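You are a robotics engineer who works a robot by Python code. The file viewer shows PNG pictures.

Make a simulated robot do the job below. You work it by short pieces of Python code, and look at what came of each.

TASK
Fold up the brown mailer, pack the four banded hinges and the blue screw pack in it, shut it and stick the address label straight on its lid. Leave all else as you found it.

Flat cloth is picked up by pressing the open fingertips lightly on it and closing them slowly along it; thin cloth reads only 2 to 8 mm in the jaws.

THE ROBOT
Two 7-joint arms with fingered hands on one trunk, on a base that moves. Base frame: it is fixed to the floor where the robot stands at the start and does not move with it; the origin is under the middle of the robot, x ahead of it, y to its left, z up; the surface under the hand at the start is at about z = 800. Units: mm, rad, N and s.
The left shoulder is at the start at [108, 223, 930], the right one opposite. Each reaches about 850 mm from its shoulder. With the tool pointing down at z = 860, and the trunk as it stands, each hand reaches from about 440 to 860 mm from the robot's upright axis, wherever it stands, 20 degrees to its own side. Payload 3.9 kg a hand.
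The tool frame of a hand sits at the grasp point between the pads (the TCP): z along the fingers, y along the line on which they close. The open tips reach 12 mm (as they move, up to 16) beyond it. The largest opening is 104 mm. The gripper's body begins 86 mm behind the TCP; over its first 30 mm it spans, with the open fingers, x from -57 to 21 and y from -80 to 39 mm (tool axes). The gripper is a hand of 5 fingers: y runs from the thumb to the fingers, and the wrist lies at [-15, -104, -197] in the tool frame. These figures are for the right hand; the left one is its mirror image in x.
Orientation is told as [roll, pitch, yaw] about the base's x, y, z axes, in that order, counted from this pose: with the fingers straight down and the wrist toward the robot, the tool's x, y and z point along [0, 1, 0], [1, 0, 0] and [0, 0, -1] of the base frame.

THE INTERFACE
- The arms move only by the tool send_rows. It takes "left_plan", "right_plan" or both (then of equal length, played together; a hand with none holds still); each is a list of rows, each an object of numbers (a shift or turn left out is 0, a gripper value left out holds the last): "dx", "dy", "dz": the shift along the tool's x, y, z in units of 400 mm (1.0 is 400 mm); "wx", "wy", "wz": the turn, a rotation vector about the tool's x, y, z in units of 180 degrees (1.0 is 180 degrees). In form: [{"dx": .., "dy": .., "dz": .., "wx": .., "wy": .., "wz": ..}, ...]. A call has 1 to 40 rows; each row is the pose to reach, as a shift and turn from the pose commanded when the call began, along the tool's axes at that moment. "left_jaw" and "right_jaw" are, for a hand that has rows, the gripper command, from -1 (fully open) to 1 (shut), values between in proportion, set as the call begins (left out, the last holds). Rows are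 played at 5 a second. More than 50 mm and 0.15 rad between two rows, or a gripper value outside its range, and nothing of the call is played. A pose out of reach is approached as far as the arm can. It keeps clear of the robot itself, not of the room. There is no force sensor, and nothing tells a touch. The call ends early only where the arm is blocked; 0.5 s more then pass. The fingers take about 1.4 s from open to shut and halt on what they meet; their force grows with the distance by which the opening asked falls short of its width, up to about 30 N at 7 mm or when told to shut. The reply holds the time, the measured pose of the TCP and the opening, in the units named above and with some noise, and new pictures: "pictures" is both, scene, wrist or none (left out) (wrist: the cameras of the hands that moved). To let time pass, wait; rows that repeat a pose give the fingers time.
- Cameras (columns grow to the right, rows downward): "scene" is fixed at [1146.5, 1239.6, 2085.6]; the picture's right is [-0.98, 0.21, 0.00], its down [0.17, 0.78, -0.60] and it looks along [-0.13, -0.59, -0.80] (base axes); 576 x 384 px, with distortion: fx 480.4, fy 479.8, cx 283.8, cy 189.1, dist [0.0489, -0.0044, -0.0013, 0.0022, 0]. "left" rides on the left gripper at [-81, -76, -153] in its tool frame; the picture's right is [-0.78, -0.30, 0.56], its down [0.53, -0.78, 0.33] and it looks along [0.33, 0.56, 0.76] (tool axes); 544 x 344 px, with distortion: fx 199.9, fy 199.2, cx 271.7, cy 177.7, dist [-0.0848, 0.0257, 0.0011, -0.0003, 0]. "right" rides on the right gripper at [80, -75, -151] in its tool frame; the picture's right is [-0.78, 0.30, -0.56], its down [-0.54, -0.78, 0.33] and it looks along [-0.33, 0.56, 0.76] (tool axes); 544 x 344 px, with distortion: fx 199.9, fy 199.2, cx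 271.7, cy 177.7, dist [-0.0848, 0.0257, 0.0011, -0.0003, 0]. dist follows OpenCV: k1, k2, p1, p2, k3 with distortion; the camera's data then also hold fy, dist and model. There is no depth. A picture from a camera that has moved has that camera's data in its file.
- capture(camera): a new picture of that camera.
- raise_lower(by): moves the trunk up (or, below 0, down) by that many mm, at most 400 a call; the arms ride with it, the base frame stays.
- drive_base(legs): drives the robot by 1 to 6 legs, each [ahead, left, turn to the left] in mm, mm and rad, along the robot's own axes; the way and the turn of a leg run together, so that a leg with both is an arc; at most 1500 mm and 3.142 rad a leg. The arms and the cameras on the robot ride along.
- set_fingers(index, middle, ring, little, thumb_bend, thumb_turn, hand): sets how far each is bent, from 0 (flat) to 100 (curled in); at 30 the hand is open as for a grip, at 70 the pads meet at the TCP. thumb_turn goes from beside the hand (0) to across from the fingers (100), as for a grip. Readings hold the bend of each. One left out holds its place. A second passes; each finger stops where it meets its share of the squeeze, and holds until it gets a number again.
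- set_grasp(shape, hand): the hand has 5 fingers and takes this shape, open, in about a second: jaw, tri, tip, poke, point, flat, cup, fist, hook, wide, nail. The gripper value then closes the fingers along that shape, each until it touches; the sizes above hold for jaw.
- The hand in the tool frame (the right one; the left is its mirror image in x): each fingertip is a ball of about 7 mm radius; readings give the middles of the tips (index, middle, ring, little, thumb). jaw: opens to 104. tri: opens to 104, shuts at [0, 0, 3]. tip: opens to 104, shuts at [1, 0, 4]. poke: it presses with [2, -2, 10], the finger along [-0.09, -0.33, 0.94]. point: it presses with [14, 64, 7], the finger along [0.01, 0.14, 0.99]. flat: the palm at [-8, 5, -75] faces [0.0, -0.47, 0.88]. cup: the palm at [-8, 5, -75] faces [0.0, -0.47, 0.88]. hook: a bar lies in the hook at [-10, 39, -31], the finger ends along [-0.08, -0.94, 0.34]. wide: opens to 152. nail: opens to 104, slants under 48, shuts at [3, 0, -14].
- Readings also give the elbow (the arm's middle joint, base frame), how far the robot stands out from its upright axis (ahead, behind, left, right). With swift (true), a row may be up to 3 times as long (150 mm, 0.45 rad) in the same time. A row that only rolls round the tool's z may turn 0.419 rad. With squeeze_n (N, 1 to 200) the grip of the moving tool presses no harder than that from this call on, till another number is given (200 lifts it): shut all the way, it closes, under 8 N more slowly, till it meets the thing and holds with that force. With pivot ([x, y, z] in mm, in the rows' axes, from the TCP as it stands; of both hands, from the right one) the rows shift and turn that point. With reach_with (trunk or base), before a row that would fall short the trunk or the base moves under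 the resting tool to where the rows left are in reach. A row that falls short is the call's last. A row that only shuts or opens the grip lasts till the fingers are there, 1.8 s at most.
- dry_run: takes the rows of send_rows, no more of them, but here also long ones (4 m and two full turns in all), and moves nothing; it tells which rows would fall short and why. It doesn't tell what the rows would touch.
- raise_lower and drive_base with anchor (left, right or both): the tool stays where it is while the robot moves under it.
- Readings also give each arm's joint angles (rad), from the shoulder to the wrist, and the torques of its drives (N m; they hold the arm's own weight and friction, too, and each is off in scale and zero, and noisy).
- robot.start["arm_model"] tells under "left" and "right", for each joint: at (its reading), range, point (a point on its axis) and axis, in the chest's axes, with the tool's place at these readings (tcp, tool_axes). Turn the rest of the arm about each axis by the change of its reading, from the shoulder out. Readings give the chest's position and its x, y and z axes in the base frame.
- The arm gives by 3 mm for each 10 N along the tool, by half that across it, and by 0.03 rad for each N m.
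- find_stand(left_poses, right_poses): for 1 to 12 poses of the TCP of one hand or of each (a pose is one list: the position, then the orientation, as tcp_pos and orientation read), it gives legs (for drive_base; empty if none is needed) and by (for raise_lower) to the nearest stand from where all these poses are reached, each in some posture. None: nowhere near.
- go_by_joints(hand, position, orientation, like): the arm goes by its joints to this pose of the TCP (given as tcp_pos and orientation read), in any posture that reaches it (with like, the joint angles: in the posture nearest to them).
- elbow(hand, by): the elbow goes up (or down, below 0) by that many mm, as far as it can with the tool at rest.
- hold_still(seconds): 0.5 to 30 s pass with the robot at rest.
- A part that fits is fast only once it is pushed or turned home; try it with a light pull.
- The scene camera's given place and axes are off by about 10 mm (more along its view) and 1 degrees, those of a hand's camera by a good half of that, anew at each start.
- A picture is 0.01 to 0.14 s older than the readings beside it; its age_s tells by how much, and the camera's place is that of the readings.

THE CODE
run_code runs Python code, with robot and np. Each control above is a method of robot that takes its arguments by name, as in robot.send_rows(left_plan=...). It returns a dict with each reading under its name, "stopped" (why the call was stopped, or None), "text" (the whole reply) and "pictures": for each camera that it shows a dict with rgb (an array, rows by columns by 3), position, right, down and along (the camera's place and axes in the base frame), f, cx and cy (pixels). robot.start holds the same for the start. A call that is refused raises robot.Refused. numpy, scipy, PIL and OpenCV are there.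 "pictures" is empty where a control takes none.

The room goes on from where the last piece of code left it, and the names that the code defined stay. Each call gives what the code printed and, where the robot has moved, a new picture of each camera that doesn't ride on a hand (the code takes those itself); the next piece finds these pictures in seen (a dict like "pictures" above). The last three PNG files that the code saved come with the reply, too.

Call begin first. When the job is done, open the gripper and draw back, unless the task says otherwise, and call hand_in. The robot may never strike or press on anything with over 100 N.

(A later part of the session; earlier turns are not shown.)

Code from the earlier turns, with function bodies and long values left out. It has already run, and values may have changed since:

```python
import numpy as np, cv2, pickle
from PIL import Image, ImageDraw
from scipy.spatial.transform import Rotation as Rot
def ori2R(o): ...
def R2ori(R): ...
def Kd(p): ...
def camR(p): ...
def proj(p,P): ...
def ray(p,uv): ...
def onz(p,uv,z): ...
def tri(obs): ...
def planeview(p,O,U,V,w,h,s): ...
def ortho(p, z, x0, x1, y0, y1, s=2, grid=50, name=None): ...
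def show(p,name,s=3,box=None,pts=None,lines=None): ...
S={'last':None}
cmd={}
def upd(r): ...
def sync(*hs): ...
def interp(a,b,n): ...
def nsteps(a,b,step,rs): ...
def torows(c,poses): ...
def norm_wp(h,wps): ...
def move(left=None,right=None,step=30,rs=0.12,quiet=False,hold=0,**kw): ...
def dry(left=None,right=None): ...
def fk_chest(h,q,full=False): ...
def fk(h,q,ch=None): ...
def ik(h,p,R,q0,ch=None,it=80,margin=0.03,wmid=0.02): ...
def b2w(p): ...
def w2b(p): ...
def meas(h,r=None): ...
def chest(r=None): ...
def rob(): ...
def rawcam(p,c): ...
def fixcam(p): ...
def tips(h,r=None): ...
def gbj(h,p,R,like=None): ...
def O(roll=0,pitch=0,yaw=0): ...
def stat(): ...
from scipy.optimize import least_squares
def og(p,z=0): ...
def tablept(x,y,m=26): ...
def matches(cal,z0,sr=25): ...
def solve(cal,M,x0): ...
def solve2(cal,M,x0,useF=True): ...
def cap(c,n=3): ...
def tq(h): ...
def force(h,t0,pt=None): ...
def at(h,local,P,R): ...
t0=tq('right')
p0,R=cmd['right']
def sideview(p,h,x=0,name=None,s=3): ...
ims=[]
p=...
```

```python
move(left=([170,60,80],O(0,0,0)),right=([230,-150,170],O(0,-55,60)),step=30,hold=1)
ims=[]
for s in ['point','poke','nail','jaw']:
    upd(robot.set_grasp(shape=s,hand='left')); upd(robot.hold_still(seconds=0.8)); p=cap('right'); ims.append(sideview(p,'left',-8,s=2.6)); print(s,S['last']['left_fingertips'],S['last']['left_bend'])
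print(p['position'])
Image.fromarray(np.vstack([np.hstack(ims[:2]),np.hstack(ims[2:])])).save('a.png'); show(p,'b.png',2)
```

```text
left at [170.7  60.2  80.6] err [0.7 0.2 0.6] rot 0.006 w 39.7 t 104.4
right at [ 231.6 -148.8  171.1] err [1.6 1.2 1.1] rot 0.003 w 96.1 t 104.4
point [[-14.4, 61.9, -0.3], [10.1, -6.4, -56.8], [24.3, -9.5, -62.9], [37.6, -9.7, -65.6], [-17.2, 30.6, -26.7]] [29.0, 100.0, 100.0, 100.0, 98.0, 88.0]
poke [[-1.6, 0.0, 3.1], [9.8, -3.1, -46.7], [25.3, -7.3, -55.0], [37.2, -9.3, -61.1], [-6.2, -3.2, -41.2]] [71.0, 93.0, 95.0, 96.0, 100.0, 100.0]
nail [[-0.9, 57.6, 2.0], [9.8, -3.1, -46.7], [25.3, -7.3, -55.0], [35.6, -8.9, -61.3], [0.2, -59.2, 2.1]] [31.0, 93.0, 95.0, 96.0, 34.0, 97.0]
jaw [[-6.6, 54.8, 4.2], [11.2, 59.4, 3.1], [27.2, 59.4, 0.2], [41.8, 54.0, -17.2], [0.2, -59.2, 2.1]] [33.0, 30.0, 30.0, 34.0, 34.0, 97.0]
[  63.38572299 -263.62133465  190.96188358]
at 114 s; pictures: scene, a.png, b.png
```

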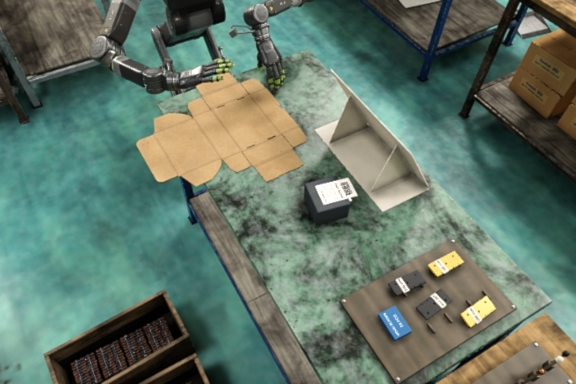

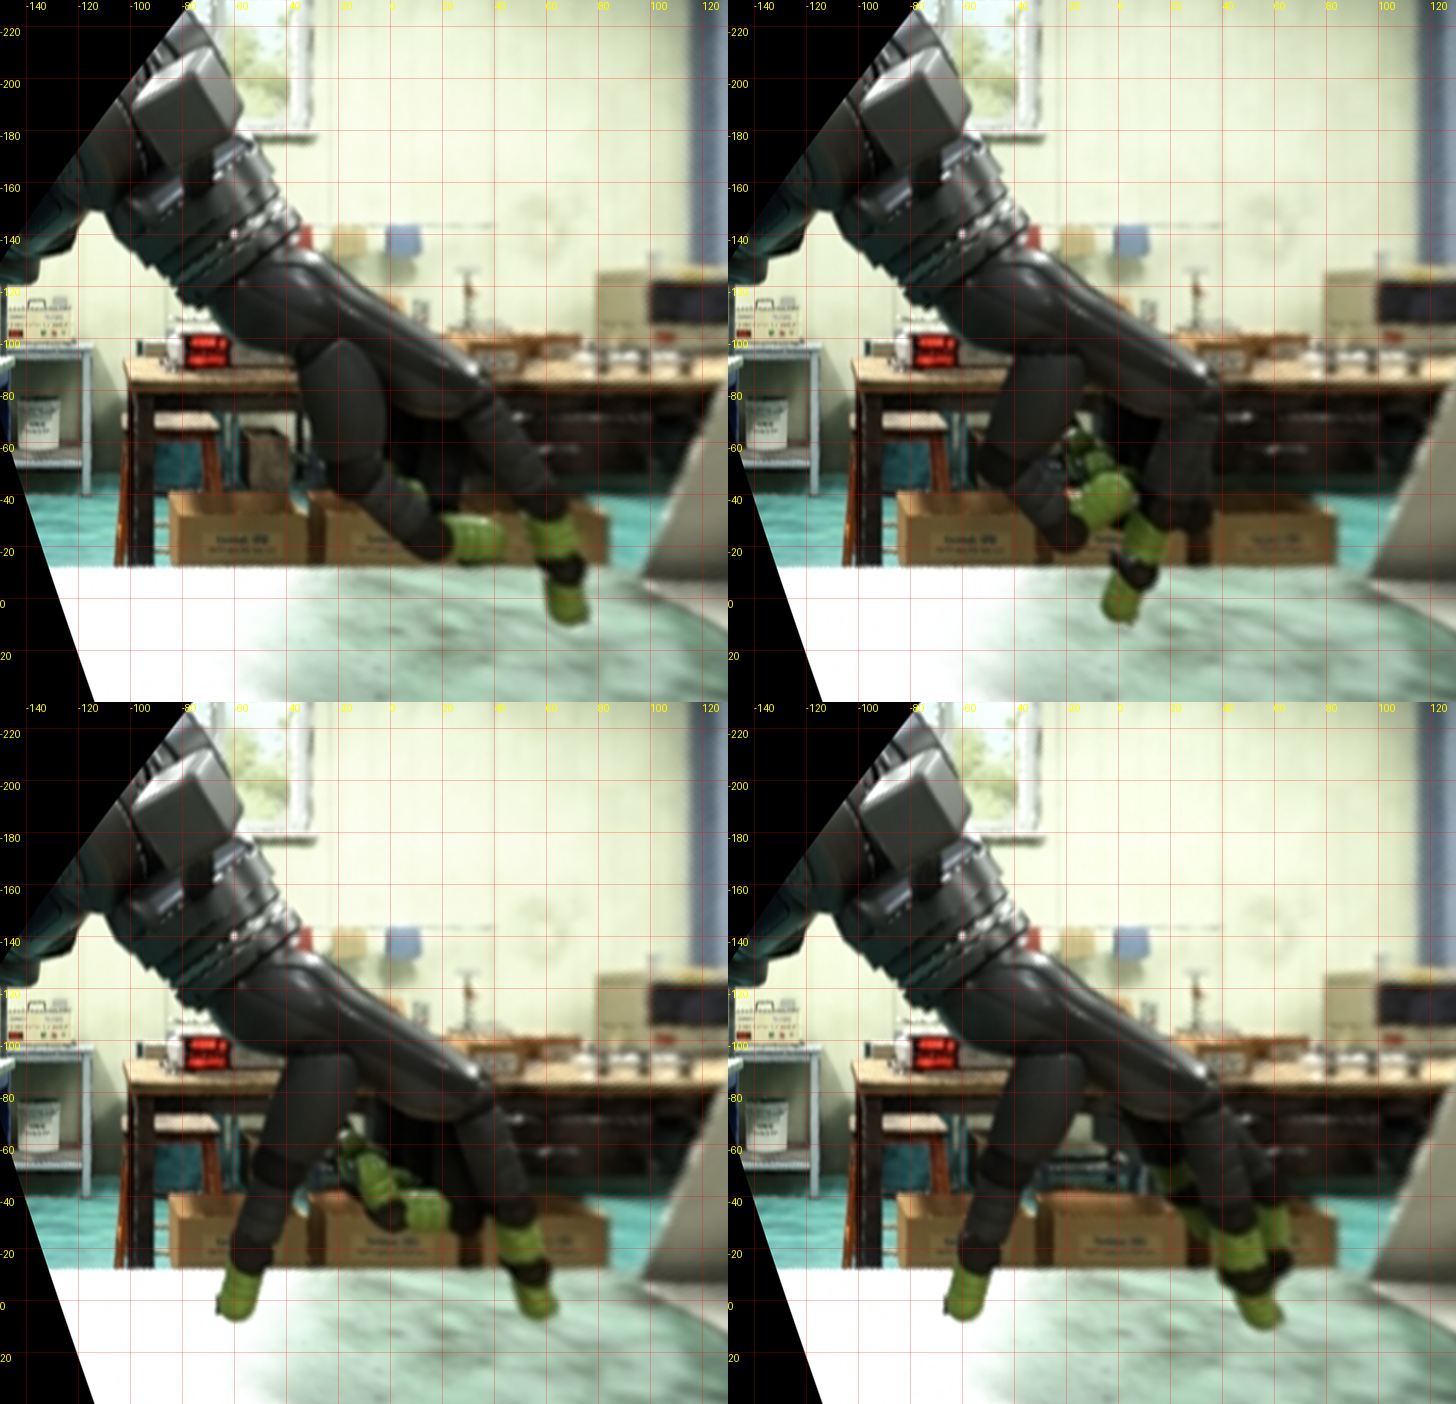

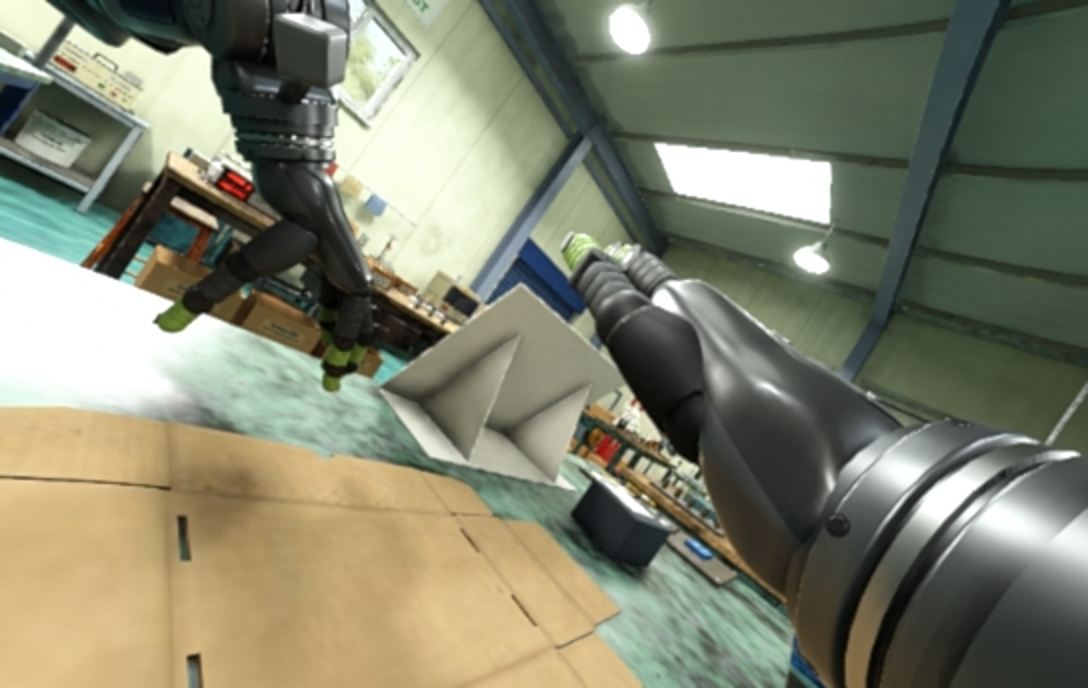

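```python
lib5=r'''
ZT=1.0
def _panels():
    P={}
    P['base']=(None,None,None,[(-81.5,-126.2),(81.5,-126.2),(81.5,126.2),(-81.5,126.2)])
    P['F']=('base',(-81.5,0),(-1,0),[(-81.5,-124),(-159.5,-124),(-159.5,-11),(-152,-8),(-148.5,0),(-152,8),(-159.5,11),(-159.5,124),(-81.5,124)])
    P['B']=('base',(81.5,0),(1,0),[(81.5,-124),(161,-124),(161,124),(81.5,124)])
    P['lid']=('B',(161,0),(1,0),[(161,-115),(320,-115),(320,115),(161,115)])
    P['tuck']=('lid',(320,0),(1,0),[(320,-111),(378,-111),(389,-106),(394,-95),(394,95),(389,106),(378,111),(320,111)])
    for n,s in (('L',1),('R',-1)):
        P['eF'+n]=('F',(0,124*s),(0,s),[(-84.5,124*s),(-158,124*s),(-154,175*s),(-142,201*s),(-84.5,201*s)])
        P['eB'+n]=('B',(0,124*s),(0,s),[(85.5,124*s),(159,124*s),(155,175*s),(143,201*s),(85.5,201*s)])
        P['s'+n]=('base',(0,126.2*s),(0,s),[(-83,126.2*s),(83,126.2*s),(83,205.3*s),(-83,205.3*s)])
        P['t'+n]=('s'+n,(0,205.3*s),(0,s),[(-78,205.3*s),(78,205.3*s),(78,211.5*s),(-78,211.5*s)])
        P['i'+n]=('t'+n,(0,211.5*s),(0,s),[(-78,211.5*s),(78,211.5*s),(76,288.5*s),(-76,288.5*s)])
        P['d'+n]=('lid',(0,115*s),(0,s),[(162,115*s),(167,133*s),(180,152*s),(203,171*s),(231,184*s),(289,184*s),(312,115*s)])
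    return P
PAN=_panels()
def frames(B):
    # B: dict x,y,yaw(deg), z, angles(deg)
    F={}
    R=Rot.from_euler('zyx',[B['yaw'],B.get('pit',0),B.get('rol',0)],degrees=True).as_matrix()
    F['base']=(R,np.array([B['x'],B['y'],B.get('z',ZT)]))
    for n,(par,h,d,poly) in PAN.items():
        if par is None: continue
        h=np.r_[h,0.]; ax=np.cross(np.r_[d,0.],[0,0,1.])
        Rl=Rot.from_rotvec(ax*np.radians(B.get(n,0))).as_matrix(); Rp,tp=F[par]
        F[n]=(Rp@Rl,tp+Rp@(h-Rl@h))
    return F
def bp(B,n,x,y,z=0,**kw):
    R,t=frames({**B,**kw})[n]; return R@np.array([x,y,z],float)+t
def polys(B):
    F=frames(B); return {n:np.c_[np.array(PAN[n][3],float),np.zeros(len(PAN[n][3]))]@F[n][0].T+F[n][1] for n in PAN}
def blines(B,only=None):
    L=[]
    for n,P in polys(B).items():
        if only and n not in only: continue
        L+=[(P[i],P[(i+1)%len(P)]) for i in range(len(P))]
    return L
def over(p,B,name=None,s=3,box=None,only=None,pts=None): return show(p,name,s,box,lines=blines(B,only),pts=pts)
def fitB(B,obs,free,prior=0.02):
    # obs: (pic, panel, (x,y), (u,v))
    x0=np.array([B.get(k,0) for k in free],float)
    def res(x):
        F=frames({**B,**dict(zip(free,x))})
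        return np.r_[np.concatenate([proj(p,F[n][0]@np.r_[xy,0.]+F[n][1])-np.array(uv) for p,n,xy,uv in obs]),(x-x0)*prior]
    s=least_squares(res,x0); B=dict(B); B.update({k:round(float(v),1) for k,v in zip(free,s.x)})
    print({k:B[k] for k in free},'res',np.abs(s.fun[:2*len(obs)]).reshape(-1,2).max(1).round(1)); return B
def handpts(h,ft):
    # spheres in the tool frame: centres, radii
    sg=1 if h=='right' else -1; ft=np.array(ft,float)*[sg,1,1]; C=[];Rr=[];N=[]
    def add(a,b,r0,r1,n,nm):
        for t in np.linspace(0,1,n): C.append(np.array(a,float)*(1-t)+np.array(b,float)*t); Rr.append(r0*(1-t)+r1*t); N.append(nm)
    add([-15,-104,-197],[-15,-66,-143],40,34,4,'wrist')
    for x,(y,z) in zip((7,-10,-27,-43),((25,-78),(27,-77),(22,-80),(12,-84))): add([x*.5-8,-48,-118],[x,y,z],17,13,7,'palm')
    add([80,-75,-151],[84,-83,-165],20,20,2,'cam'); add([80,-85,-165],[10,-95,-180],9,9,5,'cam')
    for i,(m,L,nm) in enumerate(zip(([7,27,-76],[-10,29,-75],[-27,24,-78],[-43,14,-82]),(88,92,90,78),('index','middle','ring','little'))):
        m=np.array(m,float); d=ft[i]-m; D=np.linalg.norm(d); nrm=np.array([0,d[2],-d[1]])/np.linalg.norm(d[1:])
        sag=min(np.sqrt(max(L*L-D*D,0))*0.42,30)
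        for t in np.linspace(0,1,10): C.append(m+d*t+nrm*sag*4*t*(1-t)*(.8 if sag<15 else 1)); Rr.append(10-2.5*t); N.append(nm)
    m=np.array([4,-24,-96.]); d=ft[4]-m; D=np.linalg.norm(d); nrm=-np.array([0,d[2],-d[1]])/np.linalg.norm(d[1:]); sag=min(np.sqrt(max(105**2-D*D,0))*0.42,36)
    for t in np.linspace(0,1,11): C.append(m+d*t+nrm*sag*4*t*(1-t)); Rr.append(15-7.5*t); N.append('thumb')
    return np.array(C)*[sg,1,1],np.array(Rr),np.array(N)
def polydist(Q,poly):
    poly=np.array(poly,float); A=poly;Bb=np.roll(poly,-1,0); E=Bb-A
    t=np.clip(((Q[:,None,:2]-A)*E).sum(-1)/(E*E).sum(-1),0,1)
    d=np.linalg.norm(Q[:,None,:2]-(A+t[...,None]*E),axis=-1).min(1)
    y=Q[:,1:2];x=Q[:,0:1]
    with np.errstate(all='ignore'): ins=(((A[:,1]>y)!=(Bb[:,1]>y))&(x<A[:,0]+(y-A[:,1])*E[:,0]/E[:,1])).sum(1)%2==1
    return np.hypot(np.where(ins,0,d),Q[:,2])
def boxdist(C,lo,hi): return np.linalg.norm(np.maximum(0,np.maximum(np.array(lo)-C,C-np.array(hi))),axis=1)
OBST={'table':([9,-333,-40],[1330,347,0]),'stand':([428,118,0],[856,315,262]),'disp':([640,-100,0],[820,90,105])}
def clear(h,pose,B=None,ft=None,lim=8,other=None):
    ft=S['last'][h+'_fingertips'] if ft is None else ft
    C,Rr,N=handpts(h,ft); C=C@pose[1].T+pose[0]; out={}
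    def rep(n,d):
        for nm in set(N):
            v=d[N==nm].min()
            if v<lim: out[n+':'+nm]=round(float(v))
    for n,(lo,hi) in OBST.items(): rep(n,boxdist(C,lo,hi)-Rr)
    if B is not None:
        F=frames(B)
        for n in PAN: rep(n,polydist((C-F[n][1])@F[n][0],PAN[n][3])-Rr-0.8)
    if other is not None:
        h2='left' if h=='right' else 'right'; op,oft=other
        C2,R2,N2=handpts(h2,S['last'][h2+'_fingertips'] if oft is None else oft); C2=C2@op[1].T+op[0]
        rep('other',(np.linalg.norm(C[:,None]-C2[None],axis=-1)-R2[None]).min(1)-Rr-10)
    return out
def FT(h): return np.array(S['last'][h+'_fingertips'])
def shape(h,s,wait=0.8):
    upd(robot.set_grasp(shape=s,hand=h))
    if wait: upd(robot.hold_still(seconds=wait))
    return FT(h)
def at(h,local,P,R): return (np.array(P,float)-R@np.array(local,float),R)
'''
open('lib5.py','w').write(lib5); exec(lib5)
move(left=([130,130,200],O(0,0,-30)),right=([150,-230,200],O(0,0,20)),step=35,hold=1)
pl=cap('left');pr=cap('right');ps=cap('scene')
B={'x':274,'y':-85,'yaw':-88.5}
def edgefit(B,pics,free,only=None,iters=3,sr=6,verbose=True):
    # fit to the outline of the cardboard colour in the pictures
    B=dict(B)
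    for it in range(iters):
        obs=[];F=frames(B)
        for p in pics:
            im=cv2.GaussianBlur(p['rgb'].astype(np.float32),(0,0),0.6); g=(im[...,0]-im[...,1])/(im.sum(2)+60)*3
            for n in (only or PAN):
                poly=np.array(PAN[n][3],float)
                for i in range(len(poly)):
                    a,b=poly[i],poly[(i+1)%len(poly)]; L=np.linalg.norm(b-a)
                    if L<45: continue
                    for t in np.linspace(.12,.88,int(L/12)):
                        q=np.r_[a+(b-a)*t,0]; uv=proj(p,np.array([F[n][0]@q+F[n][1],F[n][0]@(q+np.r_[(b-a)/L,0])+F[n][1]]))
                        if not(8<uv[0,0]<p['rgb'].shape[1]-8 and 8<uv[0,1]<p['rgb'].shape[0]-8): continue
                        d=uv[1]-uv[0]; d/=np.linalg.norm(d); nr=np.array([-d[1],d[0]])
                        ts=np.arange(-sr,sr+.01,.5); pp=(uv[0]+ts[:,None]*nr).astype(np.float32)
                        v=cv2.remap(g,pp[:,0:1],pp[:,1:2],cv2.INTER_LINEAR).ravel()
                        hi,lo=max(v[:2].mean(),v[-2:].mean()),min(v[:2].mean(),v[-2:].mean())
                        if hi<0.12 or lo>0.0: continue
                        gr=np.abs(np.gradient(v)); k=gr.argmax(); w=gr[max(0,k-2):k+3]; tt=(ts[max(0,k-2):k+3]*w).sum()/w.sum()
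                        obs.append((p,n,q,uv[0]+tt*nr,nr))
        x0=np.array([B.get(k,0) for k in free],float)
        def res(x):
            F=frames({**B,**dict(zip(free,x))}); out=[]
            for p in pics:
                o=[k for k in obs if k[0] is p]
                if o: out.append(((proj(p,np.array([F[k[1]][0]@k[2]+F[k[1]][1] for k in o]))-np.array([k[3] for k in o]))*np.array([k[4] for k in o])).sum(1))
            return np.r_[np.concatenate(out),(x-x0)*0.05]
        s=least_squares(res,x0,loss='cauchy',f_scale=0.8); B.update({k:round(float(v),2) for k,v in zip(free,s.x)})
    if verbose: print({k:B[k] for k in free},'n',len(obs),'med',np.median(np.abs(s.fun)).round(2))
    return B
B=edgefit(B,[pl,pr,ps],['x','y','yaw'])
over(pl,B,'a.png',2.5);over(pr,B,'b.png',2.5);over(ps,B,'c.png',5,box=(120,50,340,210))
```

```text
left at [131.5 130.2 201.8] err [1.5 0.2 1.8] rot 0.004 w 97.7 t 118.2
right at [ 150.4 -227.9  202.1] err [0.4 2.1 2.1] rot 0.004 w 96.1 t 118.2
{'x': 269.39, 'y': -83.77, 'yaw': -88.27} n 333 med 0.85
at 119 s; pictures: scene, a.png, b.png, c.png
```

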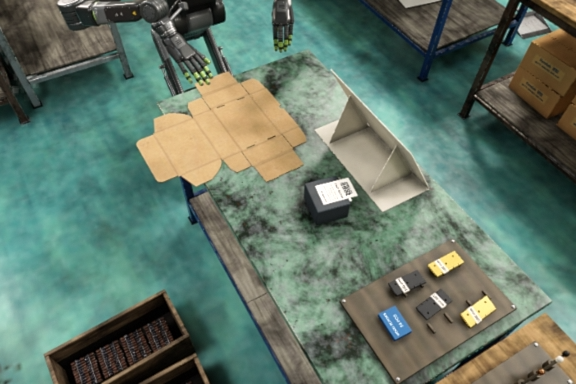

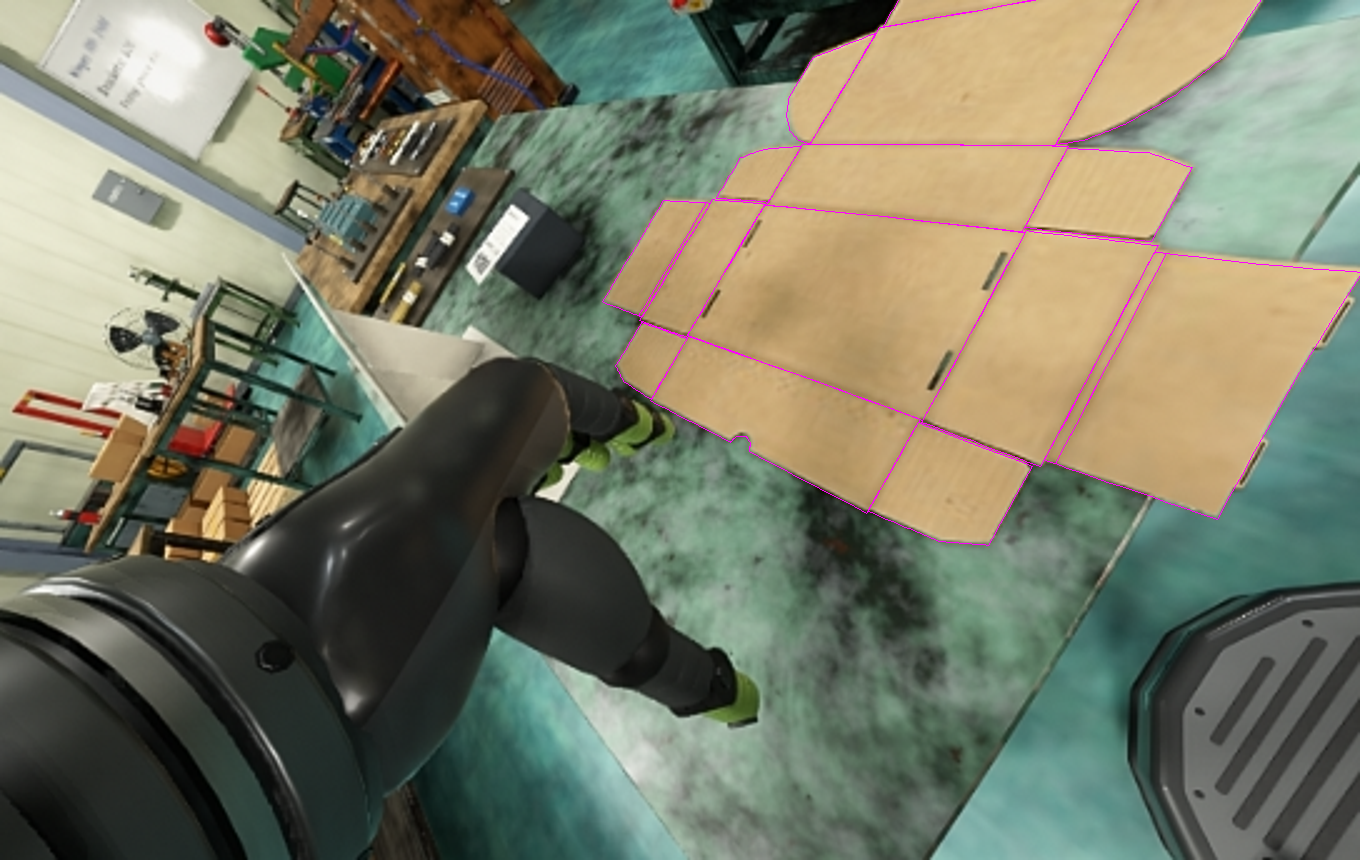

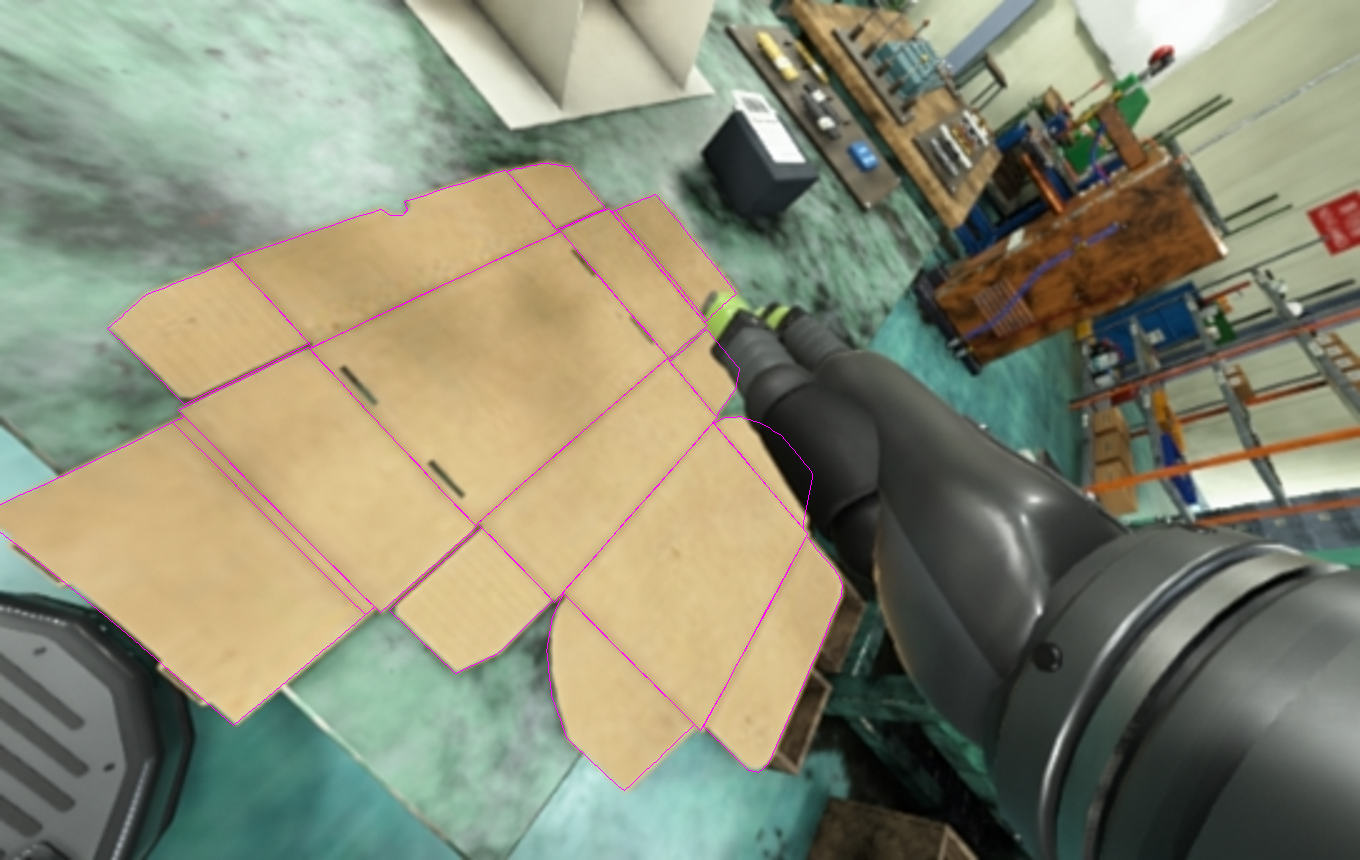

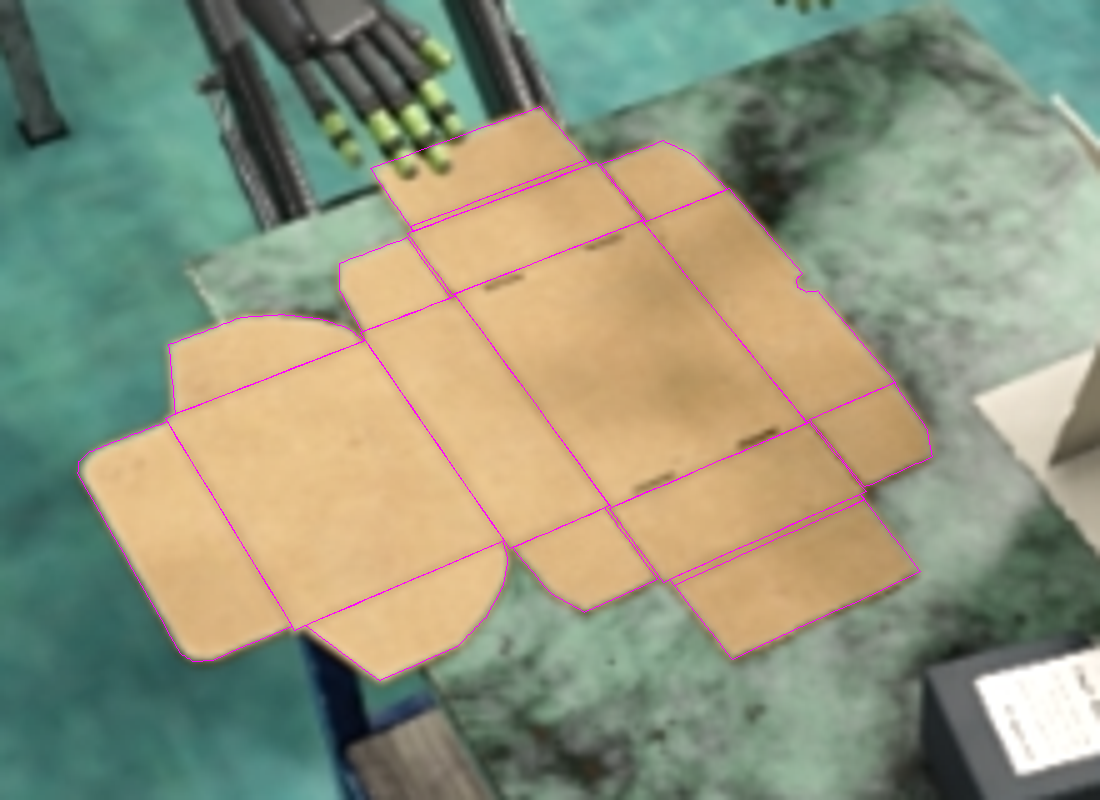

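```python
fl=shape('left','point',1.2); print(fl)
fr=FT('right')
Rr_=O(0,0,75)
hold=at('right',fr[1],[225,-90,1],Rr_)
print(clear('right',hold,{**B,'sR':90}))
def flapL(a,pit,yaw=-30,r=147): return at('left',fl[0],bp(B,'sR',-10,-126.2-r,-9,sR=a),O(0,pit,yaw))
pre=at('left',fl[0],bp(B,'sR',-10,-126.2-200,-16),O(0,-60,-30))
W=[pre,flapL(-2.5,-60)]+[flapL(a,p_) for a,p_ in ((10,-55),(20,-50),(30,-45),(45,-45),(60,-45),(75,-45),(90,-45))]
for w,a in zip(W,(0,0,10,20,30,45,60,75,90)): print(a,w[0].round(),clear('left',w,{**B,'sR':a},other=(hold,fr)))
print(dry(left=[([-120,20,150],O(0,-60,-30))]+W))
print(dry(right=hold))
```

```text
[[-13.8  63.1   0.5]
 [ 10.2  -6.9 -57.9]
 [ 24.8  -9.5 -63.1]
 [ 36.8  -9.9 -67. ]
 [-18.3  31.8 -27.4]]
{'table:little': 8, 'table:ring': -1, 'table:middle': -6, 'table:index': 0, 'base:little': 6, 'base:ring': -3, 'base:middle': -8, 'base:index': -2}
0 [-78. -56. -69.] {}
0 [-24. -54. -69.] {'table:index': 5, 'iR:index': 0}
10 [-28. -52. -34.] {'iR:index': -6}
20 [-27. -49.  -5.] {'iR:index': -5}
30 [-21. -47.  22.] {'iR:index': -3}
45 [  1. -46.  54.] {'iR:index': 1}
60 [ 30. -46.  80.] {'iR:index': 1}
75 [ 64. -45.  96.] {'iR:index': 1}
90 [102. -43. 104.] {'iR:index': 1}
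left hand would fall short: row 1, 2, 3, 4, 5, 6, 7 (row 1: joint 4 at its end (1 is at the shoulder); short by 173.0 mm and 0.646 rad; another posture of the arm reaches the last pose; with reach_with the robot looks for a place from which the rows are in reach)
left fingertips at the last pose, as now bent (base frame): [[1028.0, -167.0, 949.0], [984.0, -250.0, 940.0], [969.0, -252.0, 942.0], [956.0, -252.0, 944.0], [1022.0, -209.0, 945.0]]
every row is in reach
right fingertips at the last pose, as now bent (base frame): [[1023.0, -99.0, 808.0], [1013.0, -77.0, 802.0], [1020.0, -54.0, 807.0], [1043.0, -31.0, 817.0], [1064.0, -127.0, 830.0]]
at 124 s; pictures: scene
```

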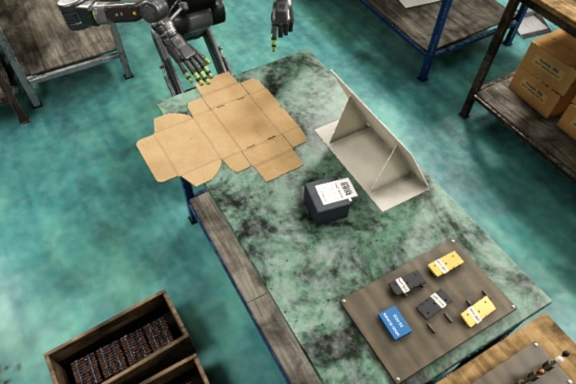

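```python
upd(robot.drive_base(legs=[[-60,0,0]])); upd(robot.raise_lower(by=-55)); sync(); stat()
mid=([-30,80,130],O(0,-40,-30))
print(dry(left=[mid,([-70,0,-10],O(0,-60,-30))]+W))
print(dry(right=hold))
```

```text
left [ 71.4 131.5 147.4] [  0.2  -0.1 -29.7] point 95.9 [29.0, 100.0, 100.0, 100.0, 99.0, 87.0] q [1.463, 0.698, -0.869, 2.002, 1.169, -1.606, 0.59] elbow [-119.  432.  189.]
right [  90.2 -227.7  147.8] [ 0.2 -0.4 19.8] flat 96.1 [0.0, 0.0, 0.0, 1.0, 70.0, 0.0] q [1.417, 0.956, -0.813, 1.944, 1.234, -1.518, 0.483] elbow [-185. -474.  195.]
robot [-435.772    7.341   -0.001] chest [-412.   11.  254.] tilt 0.174 [-172.0, 220.0] t 127.0
left hand would fall short: row 1, 2, 3, 4, 5, 6, 7 (row 1: joint 4 at its end (1 is at the shoulder); short by 41.0 mm and 0.244 rad; another posture of the arm reaches the last pose; with reach_with the robot looks for a place from which the rows are in reach)
left fingertips at the last pose, as now bent (base frame): [[1030.0, -168.0, 947.0], [986.0, -251.0, 939.0], [971.0, -252.0, 941.0], [958.0, -253.0, 943.0], [1025.0, -210.0, 944.0]]
every row is in reach
right fingertips at the last pose, as now bent (base frame): [[1026.0, -100.0, 804.0], [1015.0, -78.0, 798.0], [1022.0, -55.0, 803.0], [1045.0, -32.0, 813.0], [1067.0, -127.0, 827.0]]
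at 127 s; pictures: scene
```

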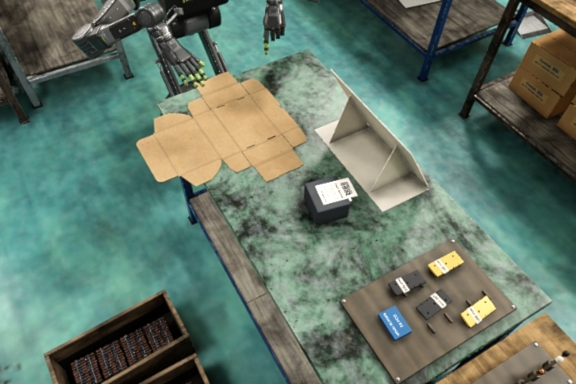

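```python
q=list(S['last']['left_joint angles'])
for q4 in (0.04,.5,1,1.5,2,2.3,2.51):
    q[3]=q4; pts=fk('left',q)[2]; print(q4,np.linalg.norm(pts[5]-pts[1]).round())
def wr(h,pose): return pose[0]+pose[1]@np.array([-15 if h=='right' else 15,-104,-197])
def sho(h,ch=None):
    c,Rc=ch or chest(); return c+Rc@np.array([37,223 if h=='left' else -223,0])
print(sho('left'))
for w in [mid,([-70,0,-10],O(0,-60,-30))]+W:
    w=(np.array(w[0],float),w[1]); print(wr('left',w).round(),np.linalg.norm(wr('left',w)-sho('left')).round())
print(np.linalg.norm(wr('right',hold)-sho('right')))
```

```text
0.04 631.0
0.5 620.0
1 572.0
1.5 488.0
2 375.0
2.3 295.0
2.51 235.0
[-374.07847398  233.48027869  247.1883    ]
[-201.  196.  214.] 180.0
[-255.  124.   -2.] 297.0
[-263.   69.  -61.] 367.0
[-210.   70.  -60.] 385.0
[-212.   72.   -6.] 341.0
[-208.   72.   42.] 309.0
[-198.   72.   88.] 287.0
[-176.   73.  120.] 285.0
[-147.   74.  145.] 296.0
[-113.   75.  162.] 317.0
[-75.  76. 169.] 347.0
560.5211535432384
at 127 s; pictures: none, as the robot has not moved
```

```python
lib6=r'''
def go(left=None,right=None,B=None,lim=3,force_=False,**kw):
    W={h:norm_wp(h,w) for h,w in (('left',left),('right',right)) if w is not None}
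    t=dry(left=left if left is None else W['left']+[W['left'][-1]]*(max(map(len,W.values()))-len(W['left'])),right=right if right is None else W['right']+[W['right'][-1]]*(max(map(len,W.values()))-len(W['right'])))
    if 'fall short' in t and not force_:
        for h in W: print(h,[int(np.linalg.norm(wr(h,w)-sho(h))) for w in W[h]])
        raise RuntimeError([l for l in t.split('\n') if 'fall short' in l])
    if B is not None:
        n=max(map(len,W.values())); cur=dict(cmd); worst={}
        for i in range(n):
            nx={h:(W[h][min(i,len(W[h])-1)] if h in W else cur[h]) for h in cur}
            k=max(nsteps(cur[h],nx[h],12,.08) for h in cur); P={h:interp(cur[h],nx[h],k) for h in cur}
            for j in range(k):
                for h in W:
                    o='left' if h=='right' else 'right'
                    for key,v in clear(h,P[h][j],B,lim=lim,other=(P[o][j],None)).items():
                        if v<worst.get((h,i,key),99): worst[(h,i,key)]=v
            cur=nx
        if worst and not force_: raise RuntimeError('clearance '+str(worst))
    r=move(left=left,right=right,**kw)
    if not S['ok']: raise RuntimeError('move stopped')
    return r
def off(pose,d): return (pose[0]+np.array(d,float),pose[1])
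def look(B=None,s=2.2,sbox=(130,30,350,200),only=None):
    global pl,pr,ps
    pl=cap('left');pr=cap('right');ps=cap('scene')
    for p,n,ss,bx in ((pl,'a.png',s,None),(pr,'b.png',s,None),(ps,'c.png',4.5,sbox)):
        if B is None: show(p,n,ss,bx)
        else: over(p,B,n,ss,bx,only)
'''
open('lib6.py','w').write(lib6); exec(lib6)
go(right=[off(hold,[0,0,60]),off(hold,[0,0,18])],B=B,step=30)
go(right=hold,step=6)
go(left=[([-20,-20,110],O(0,0,-30)),([-85,-56,-10],O(0,-35,-30)),pre],B=B,step=30)
go(left=W[1],step=10); print(tips('left')[0])
look(B)
```

```text
right at [ 186.8 -191.8   -0.9] err [ 0.4 -2.2 -1.3] rot 0.008 w 96.1 t 130.3
right at [ 187.6 -191.9  -16.8] err [ 1.2 -2.3  0.8] rot 0.014 w 96.1 t 131.3
left at [-79.1 -56.3 -70.2] err [-1.4 -0.6 -0.8] rot 0.005 w 95.9 t 135.2
left at [-23.8 -55.  -69.9] err [ 0.5 -0.9 -1.1] rot 0.005 w 95.9 t 137.6
[ -3.00330051 -82.75253495 -15.40751339]
at 138 s; pictures: scene, a.png, b.png, c.png
```

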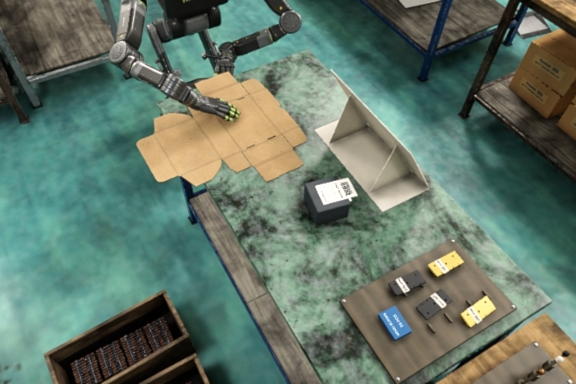

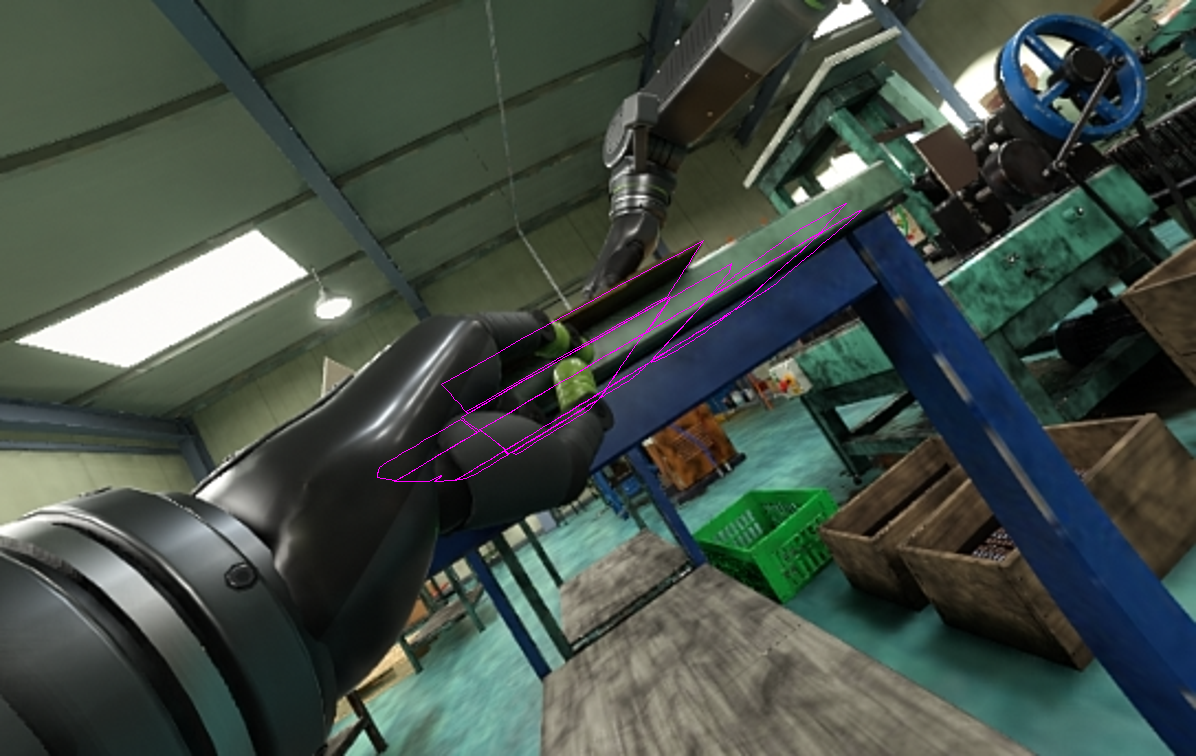

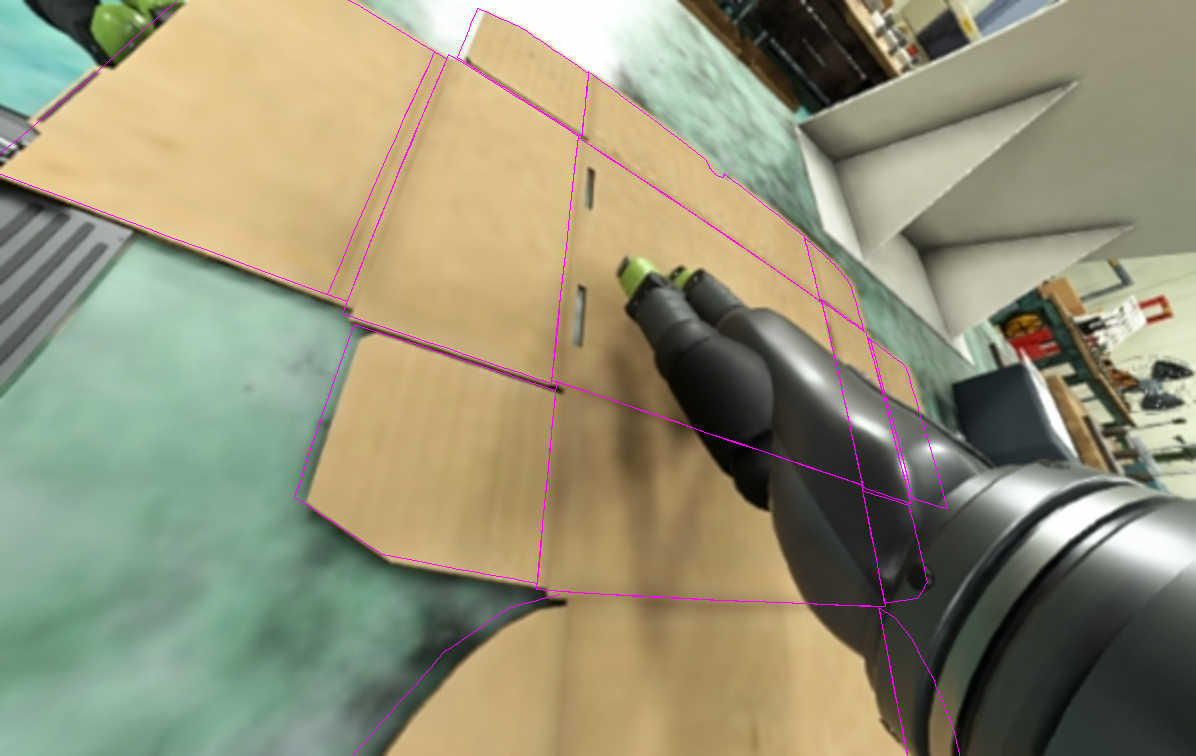

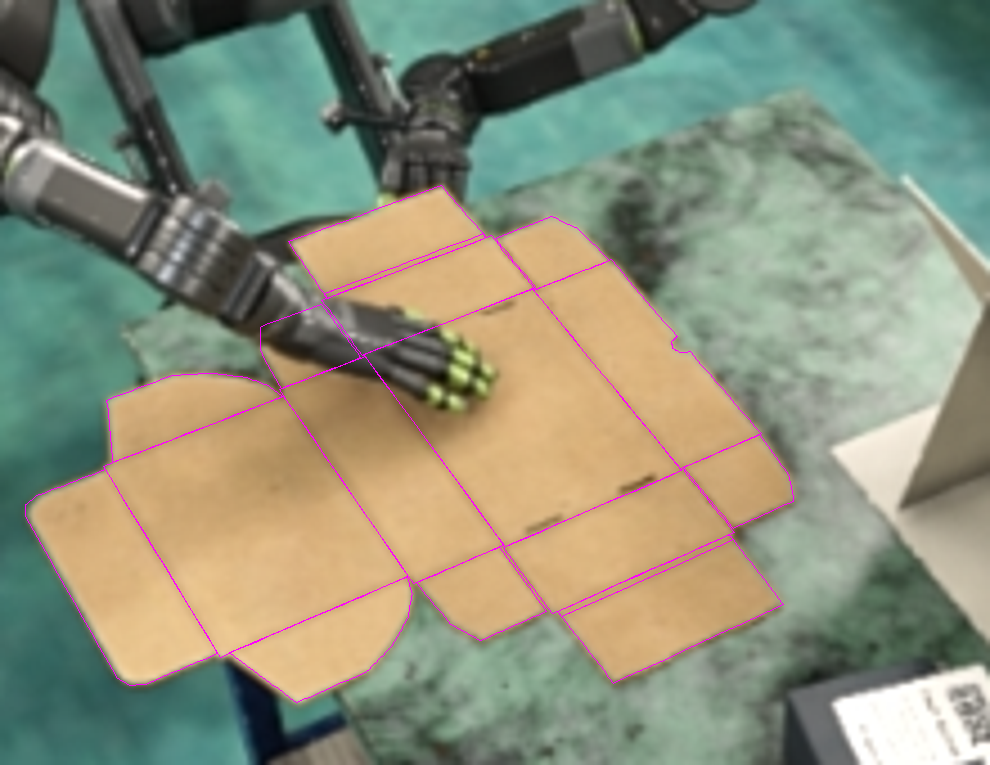

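```python
B['x']=272.5; B['y']=-84.5
go(left=[flapL(a,p_) for a,p_ in ((5,-58),(10,-55),(20,-50),(30,-45),(38,-45),(45,-45))],step=12)
p1=cap('left'); s1=cap('scene'); r1=cap('right')
go(left=[flapL(35,-45),flapL(25,-48),flapL(15,-52),flapL(8,-55)],step=12)
p2=cap('left'); s2=cap('scene'); r2=cap('right')
def grid(ims,n,name):
    ims=[np.array(i) for i in ims]; H=max(i.shape[0] for i in ims); Wd=max(i.shape[1] for i in ims)
    ims=[np.pad(i,((0,H-i.shape[0]),(0,Wd-i.shape[1]),(0,0))) for i in ims]
    while len(ims)%n: ims.append(np.zeros_like(ims[0]))
    Image.fromarray(np.vstack([np.hstack(ims[i:i+n]) for i in range(0,len(ims),n)])).save(name)
sb=(130,30,350,200)
grid([over(p1,{**B,'sR':45},s=1.5),over(p2,{**B,'sR':8},s=1.5),over(r1,{**B,'sR':45},s=1.5),over(r2,{**B,'sR':8},s=1.5),over(s1,{**B,'sR':45},s=3,box=sb),over(s2,{**B,'sR':8},s=3,box=sb)],2,'a.png')
```

```text
left at [  3.6 -48.3  53.3] err [-0.1 -1.1 -1. ] rot 0.004 w 0.0 t 140.9
left at [-26.3 -54.5 -39.5] err [-0.8 -2.  -0.6] rot 0.001 w 96.0 t 143.6
at 144 s; pictures: scene, a.png
```

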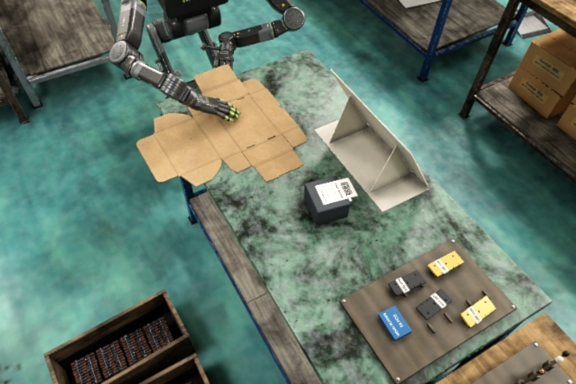

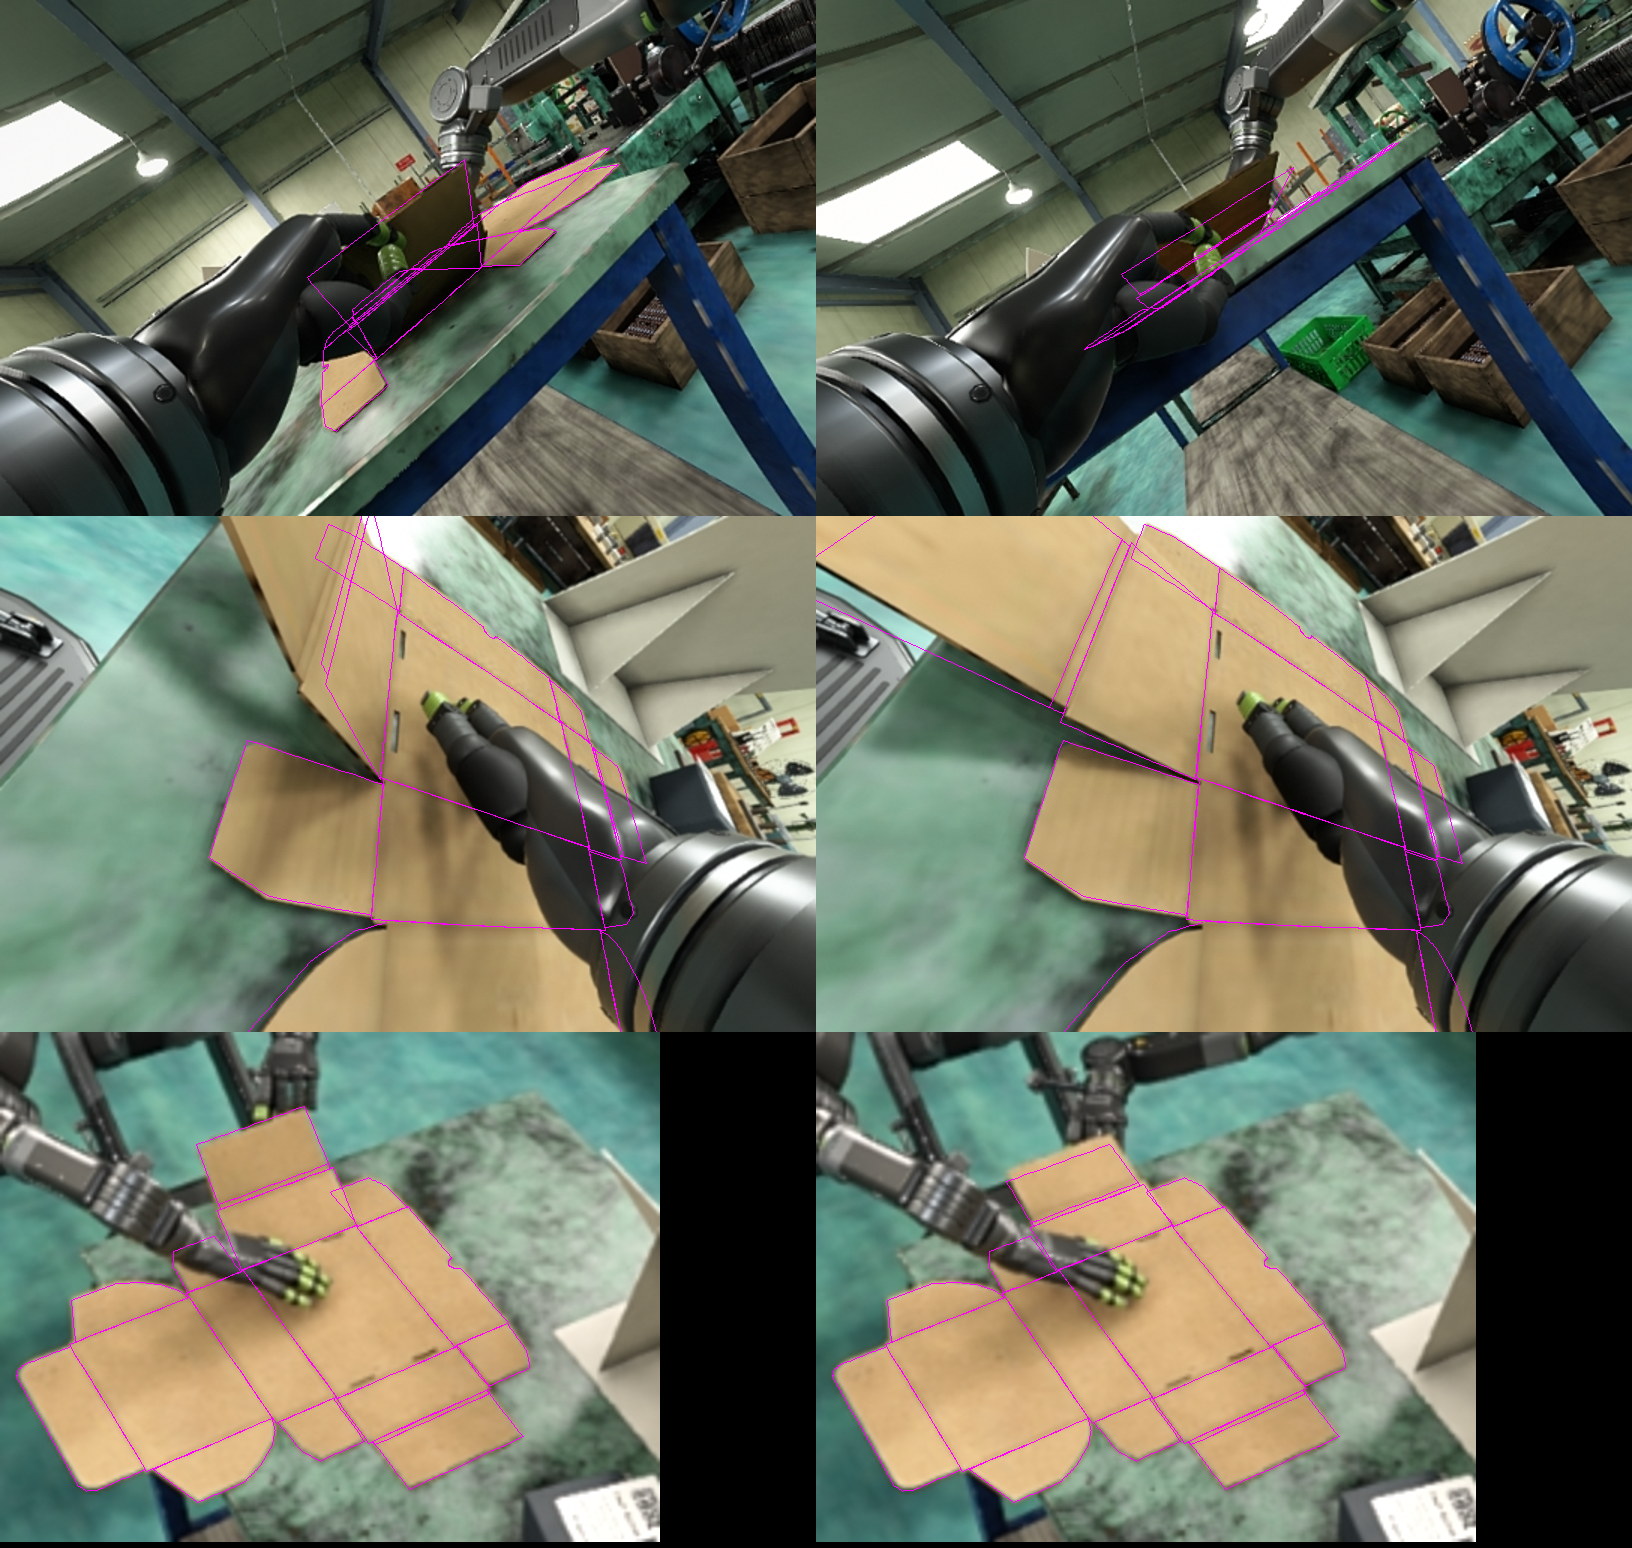

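```python
go(left=[flapL(-2.5,-60)],step=12)
p1=cap('left'); s1=cap('scene'); r1=cap('right')
go(left=[flapL(a,p_) for a,p_ in ((5,-58),(10,-55),(20,-50),(30,-45),(45,-45))]+[flapL(a,-45,r=r_) for a,r_ in ((55,140),(65,130),(75,120),(85,110),(95,105))],step=15)
p2=cap('left'); s2=cap('scene'); r2=cap('right')
grid([over(p1,{**B,'sR':0},s=1.5),over(p2,{**B,'sR':95},s=1.5),over(r1,{**B,'sR':0},s=1.5),over(r2,{**B,'sR':95},s=1.5),over(s1,{**B,'sR':0},s=3,box=sb),over(s2,{**B,'sR':95},s=3,box=sb)],2,'a.png')
```

```text
left at [-22.4 -55.6 -70.9] err [-1.3 -0.8 -2.1] rot 0.005 w 96.0 t 144.7
left at [112.2 -44.7  60. ] err [-2.  -0.9 -2.1] rot 0.004 w 0.0 t 149.2
at 149 s; pictures: scene, a.png
```

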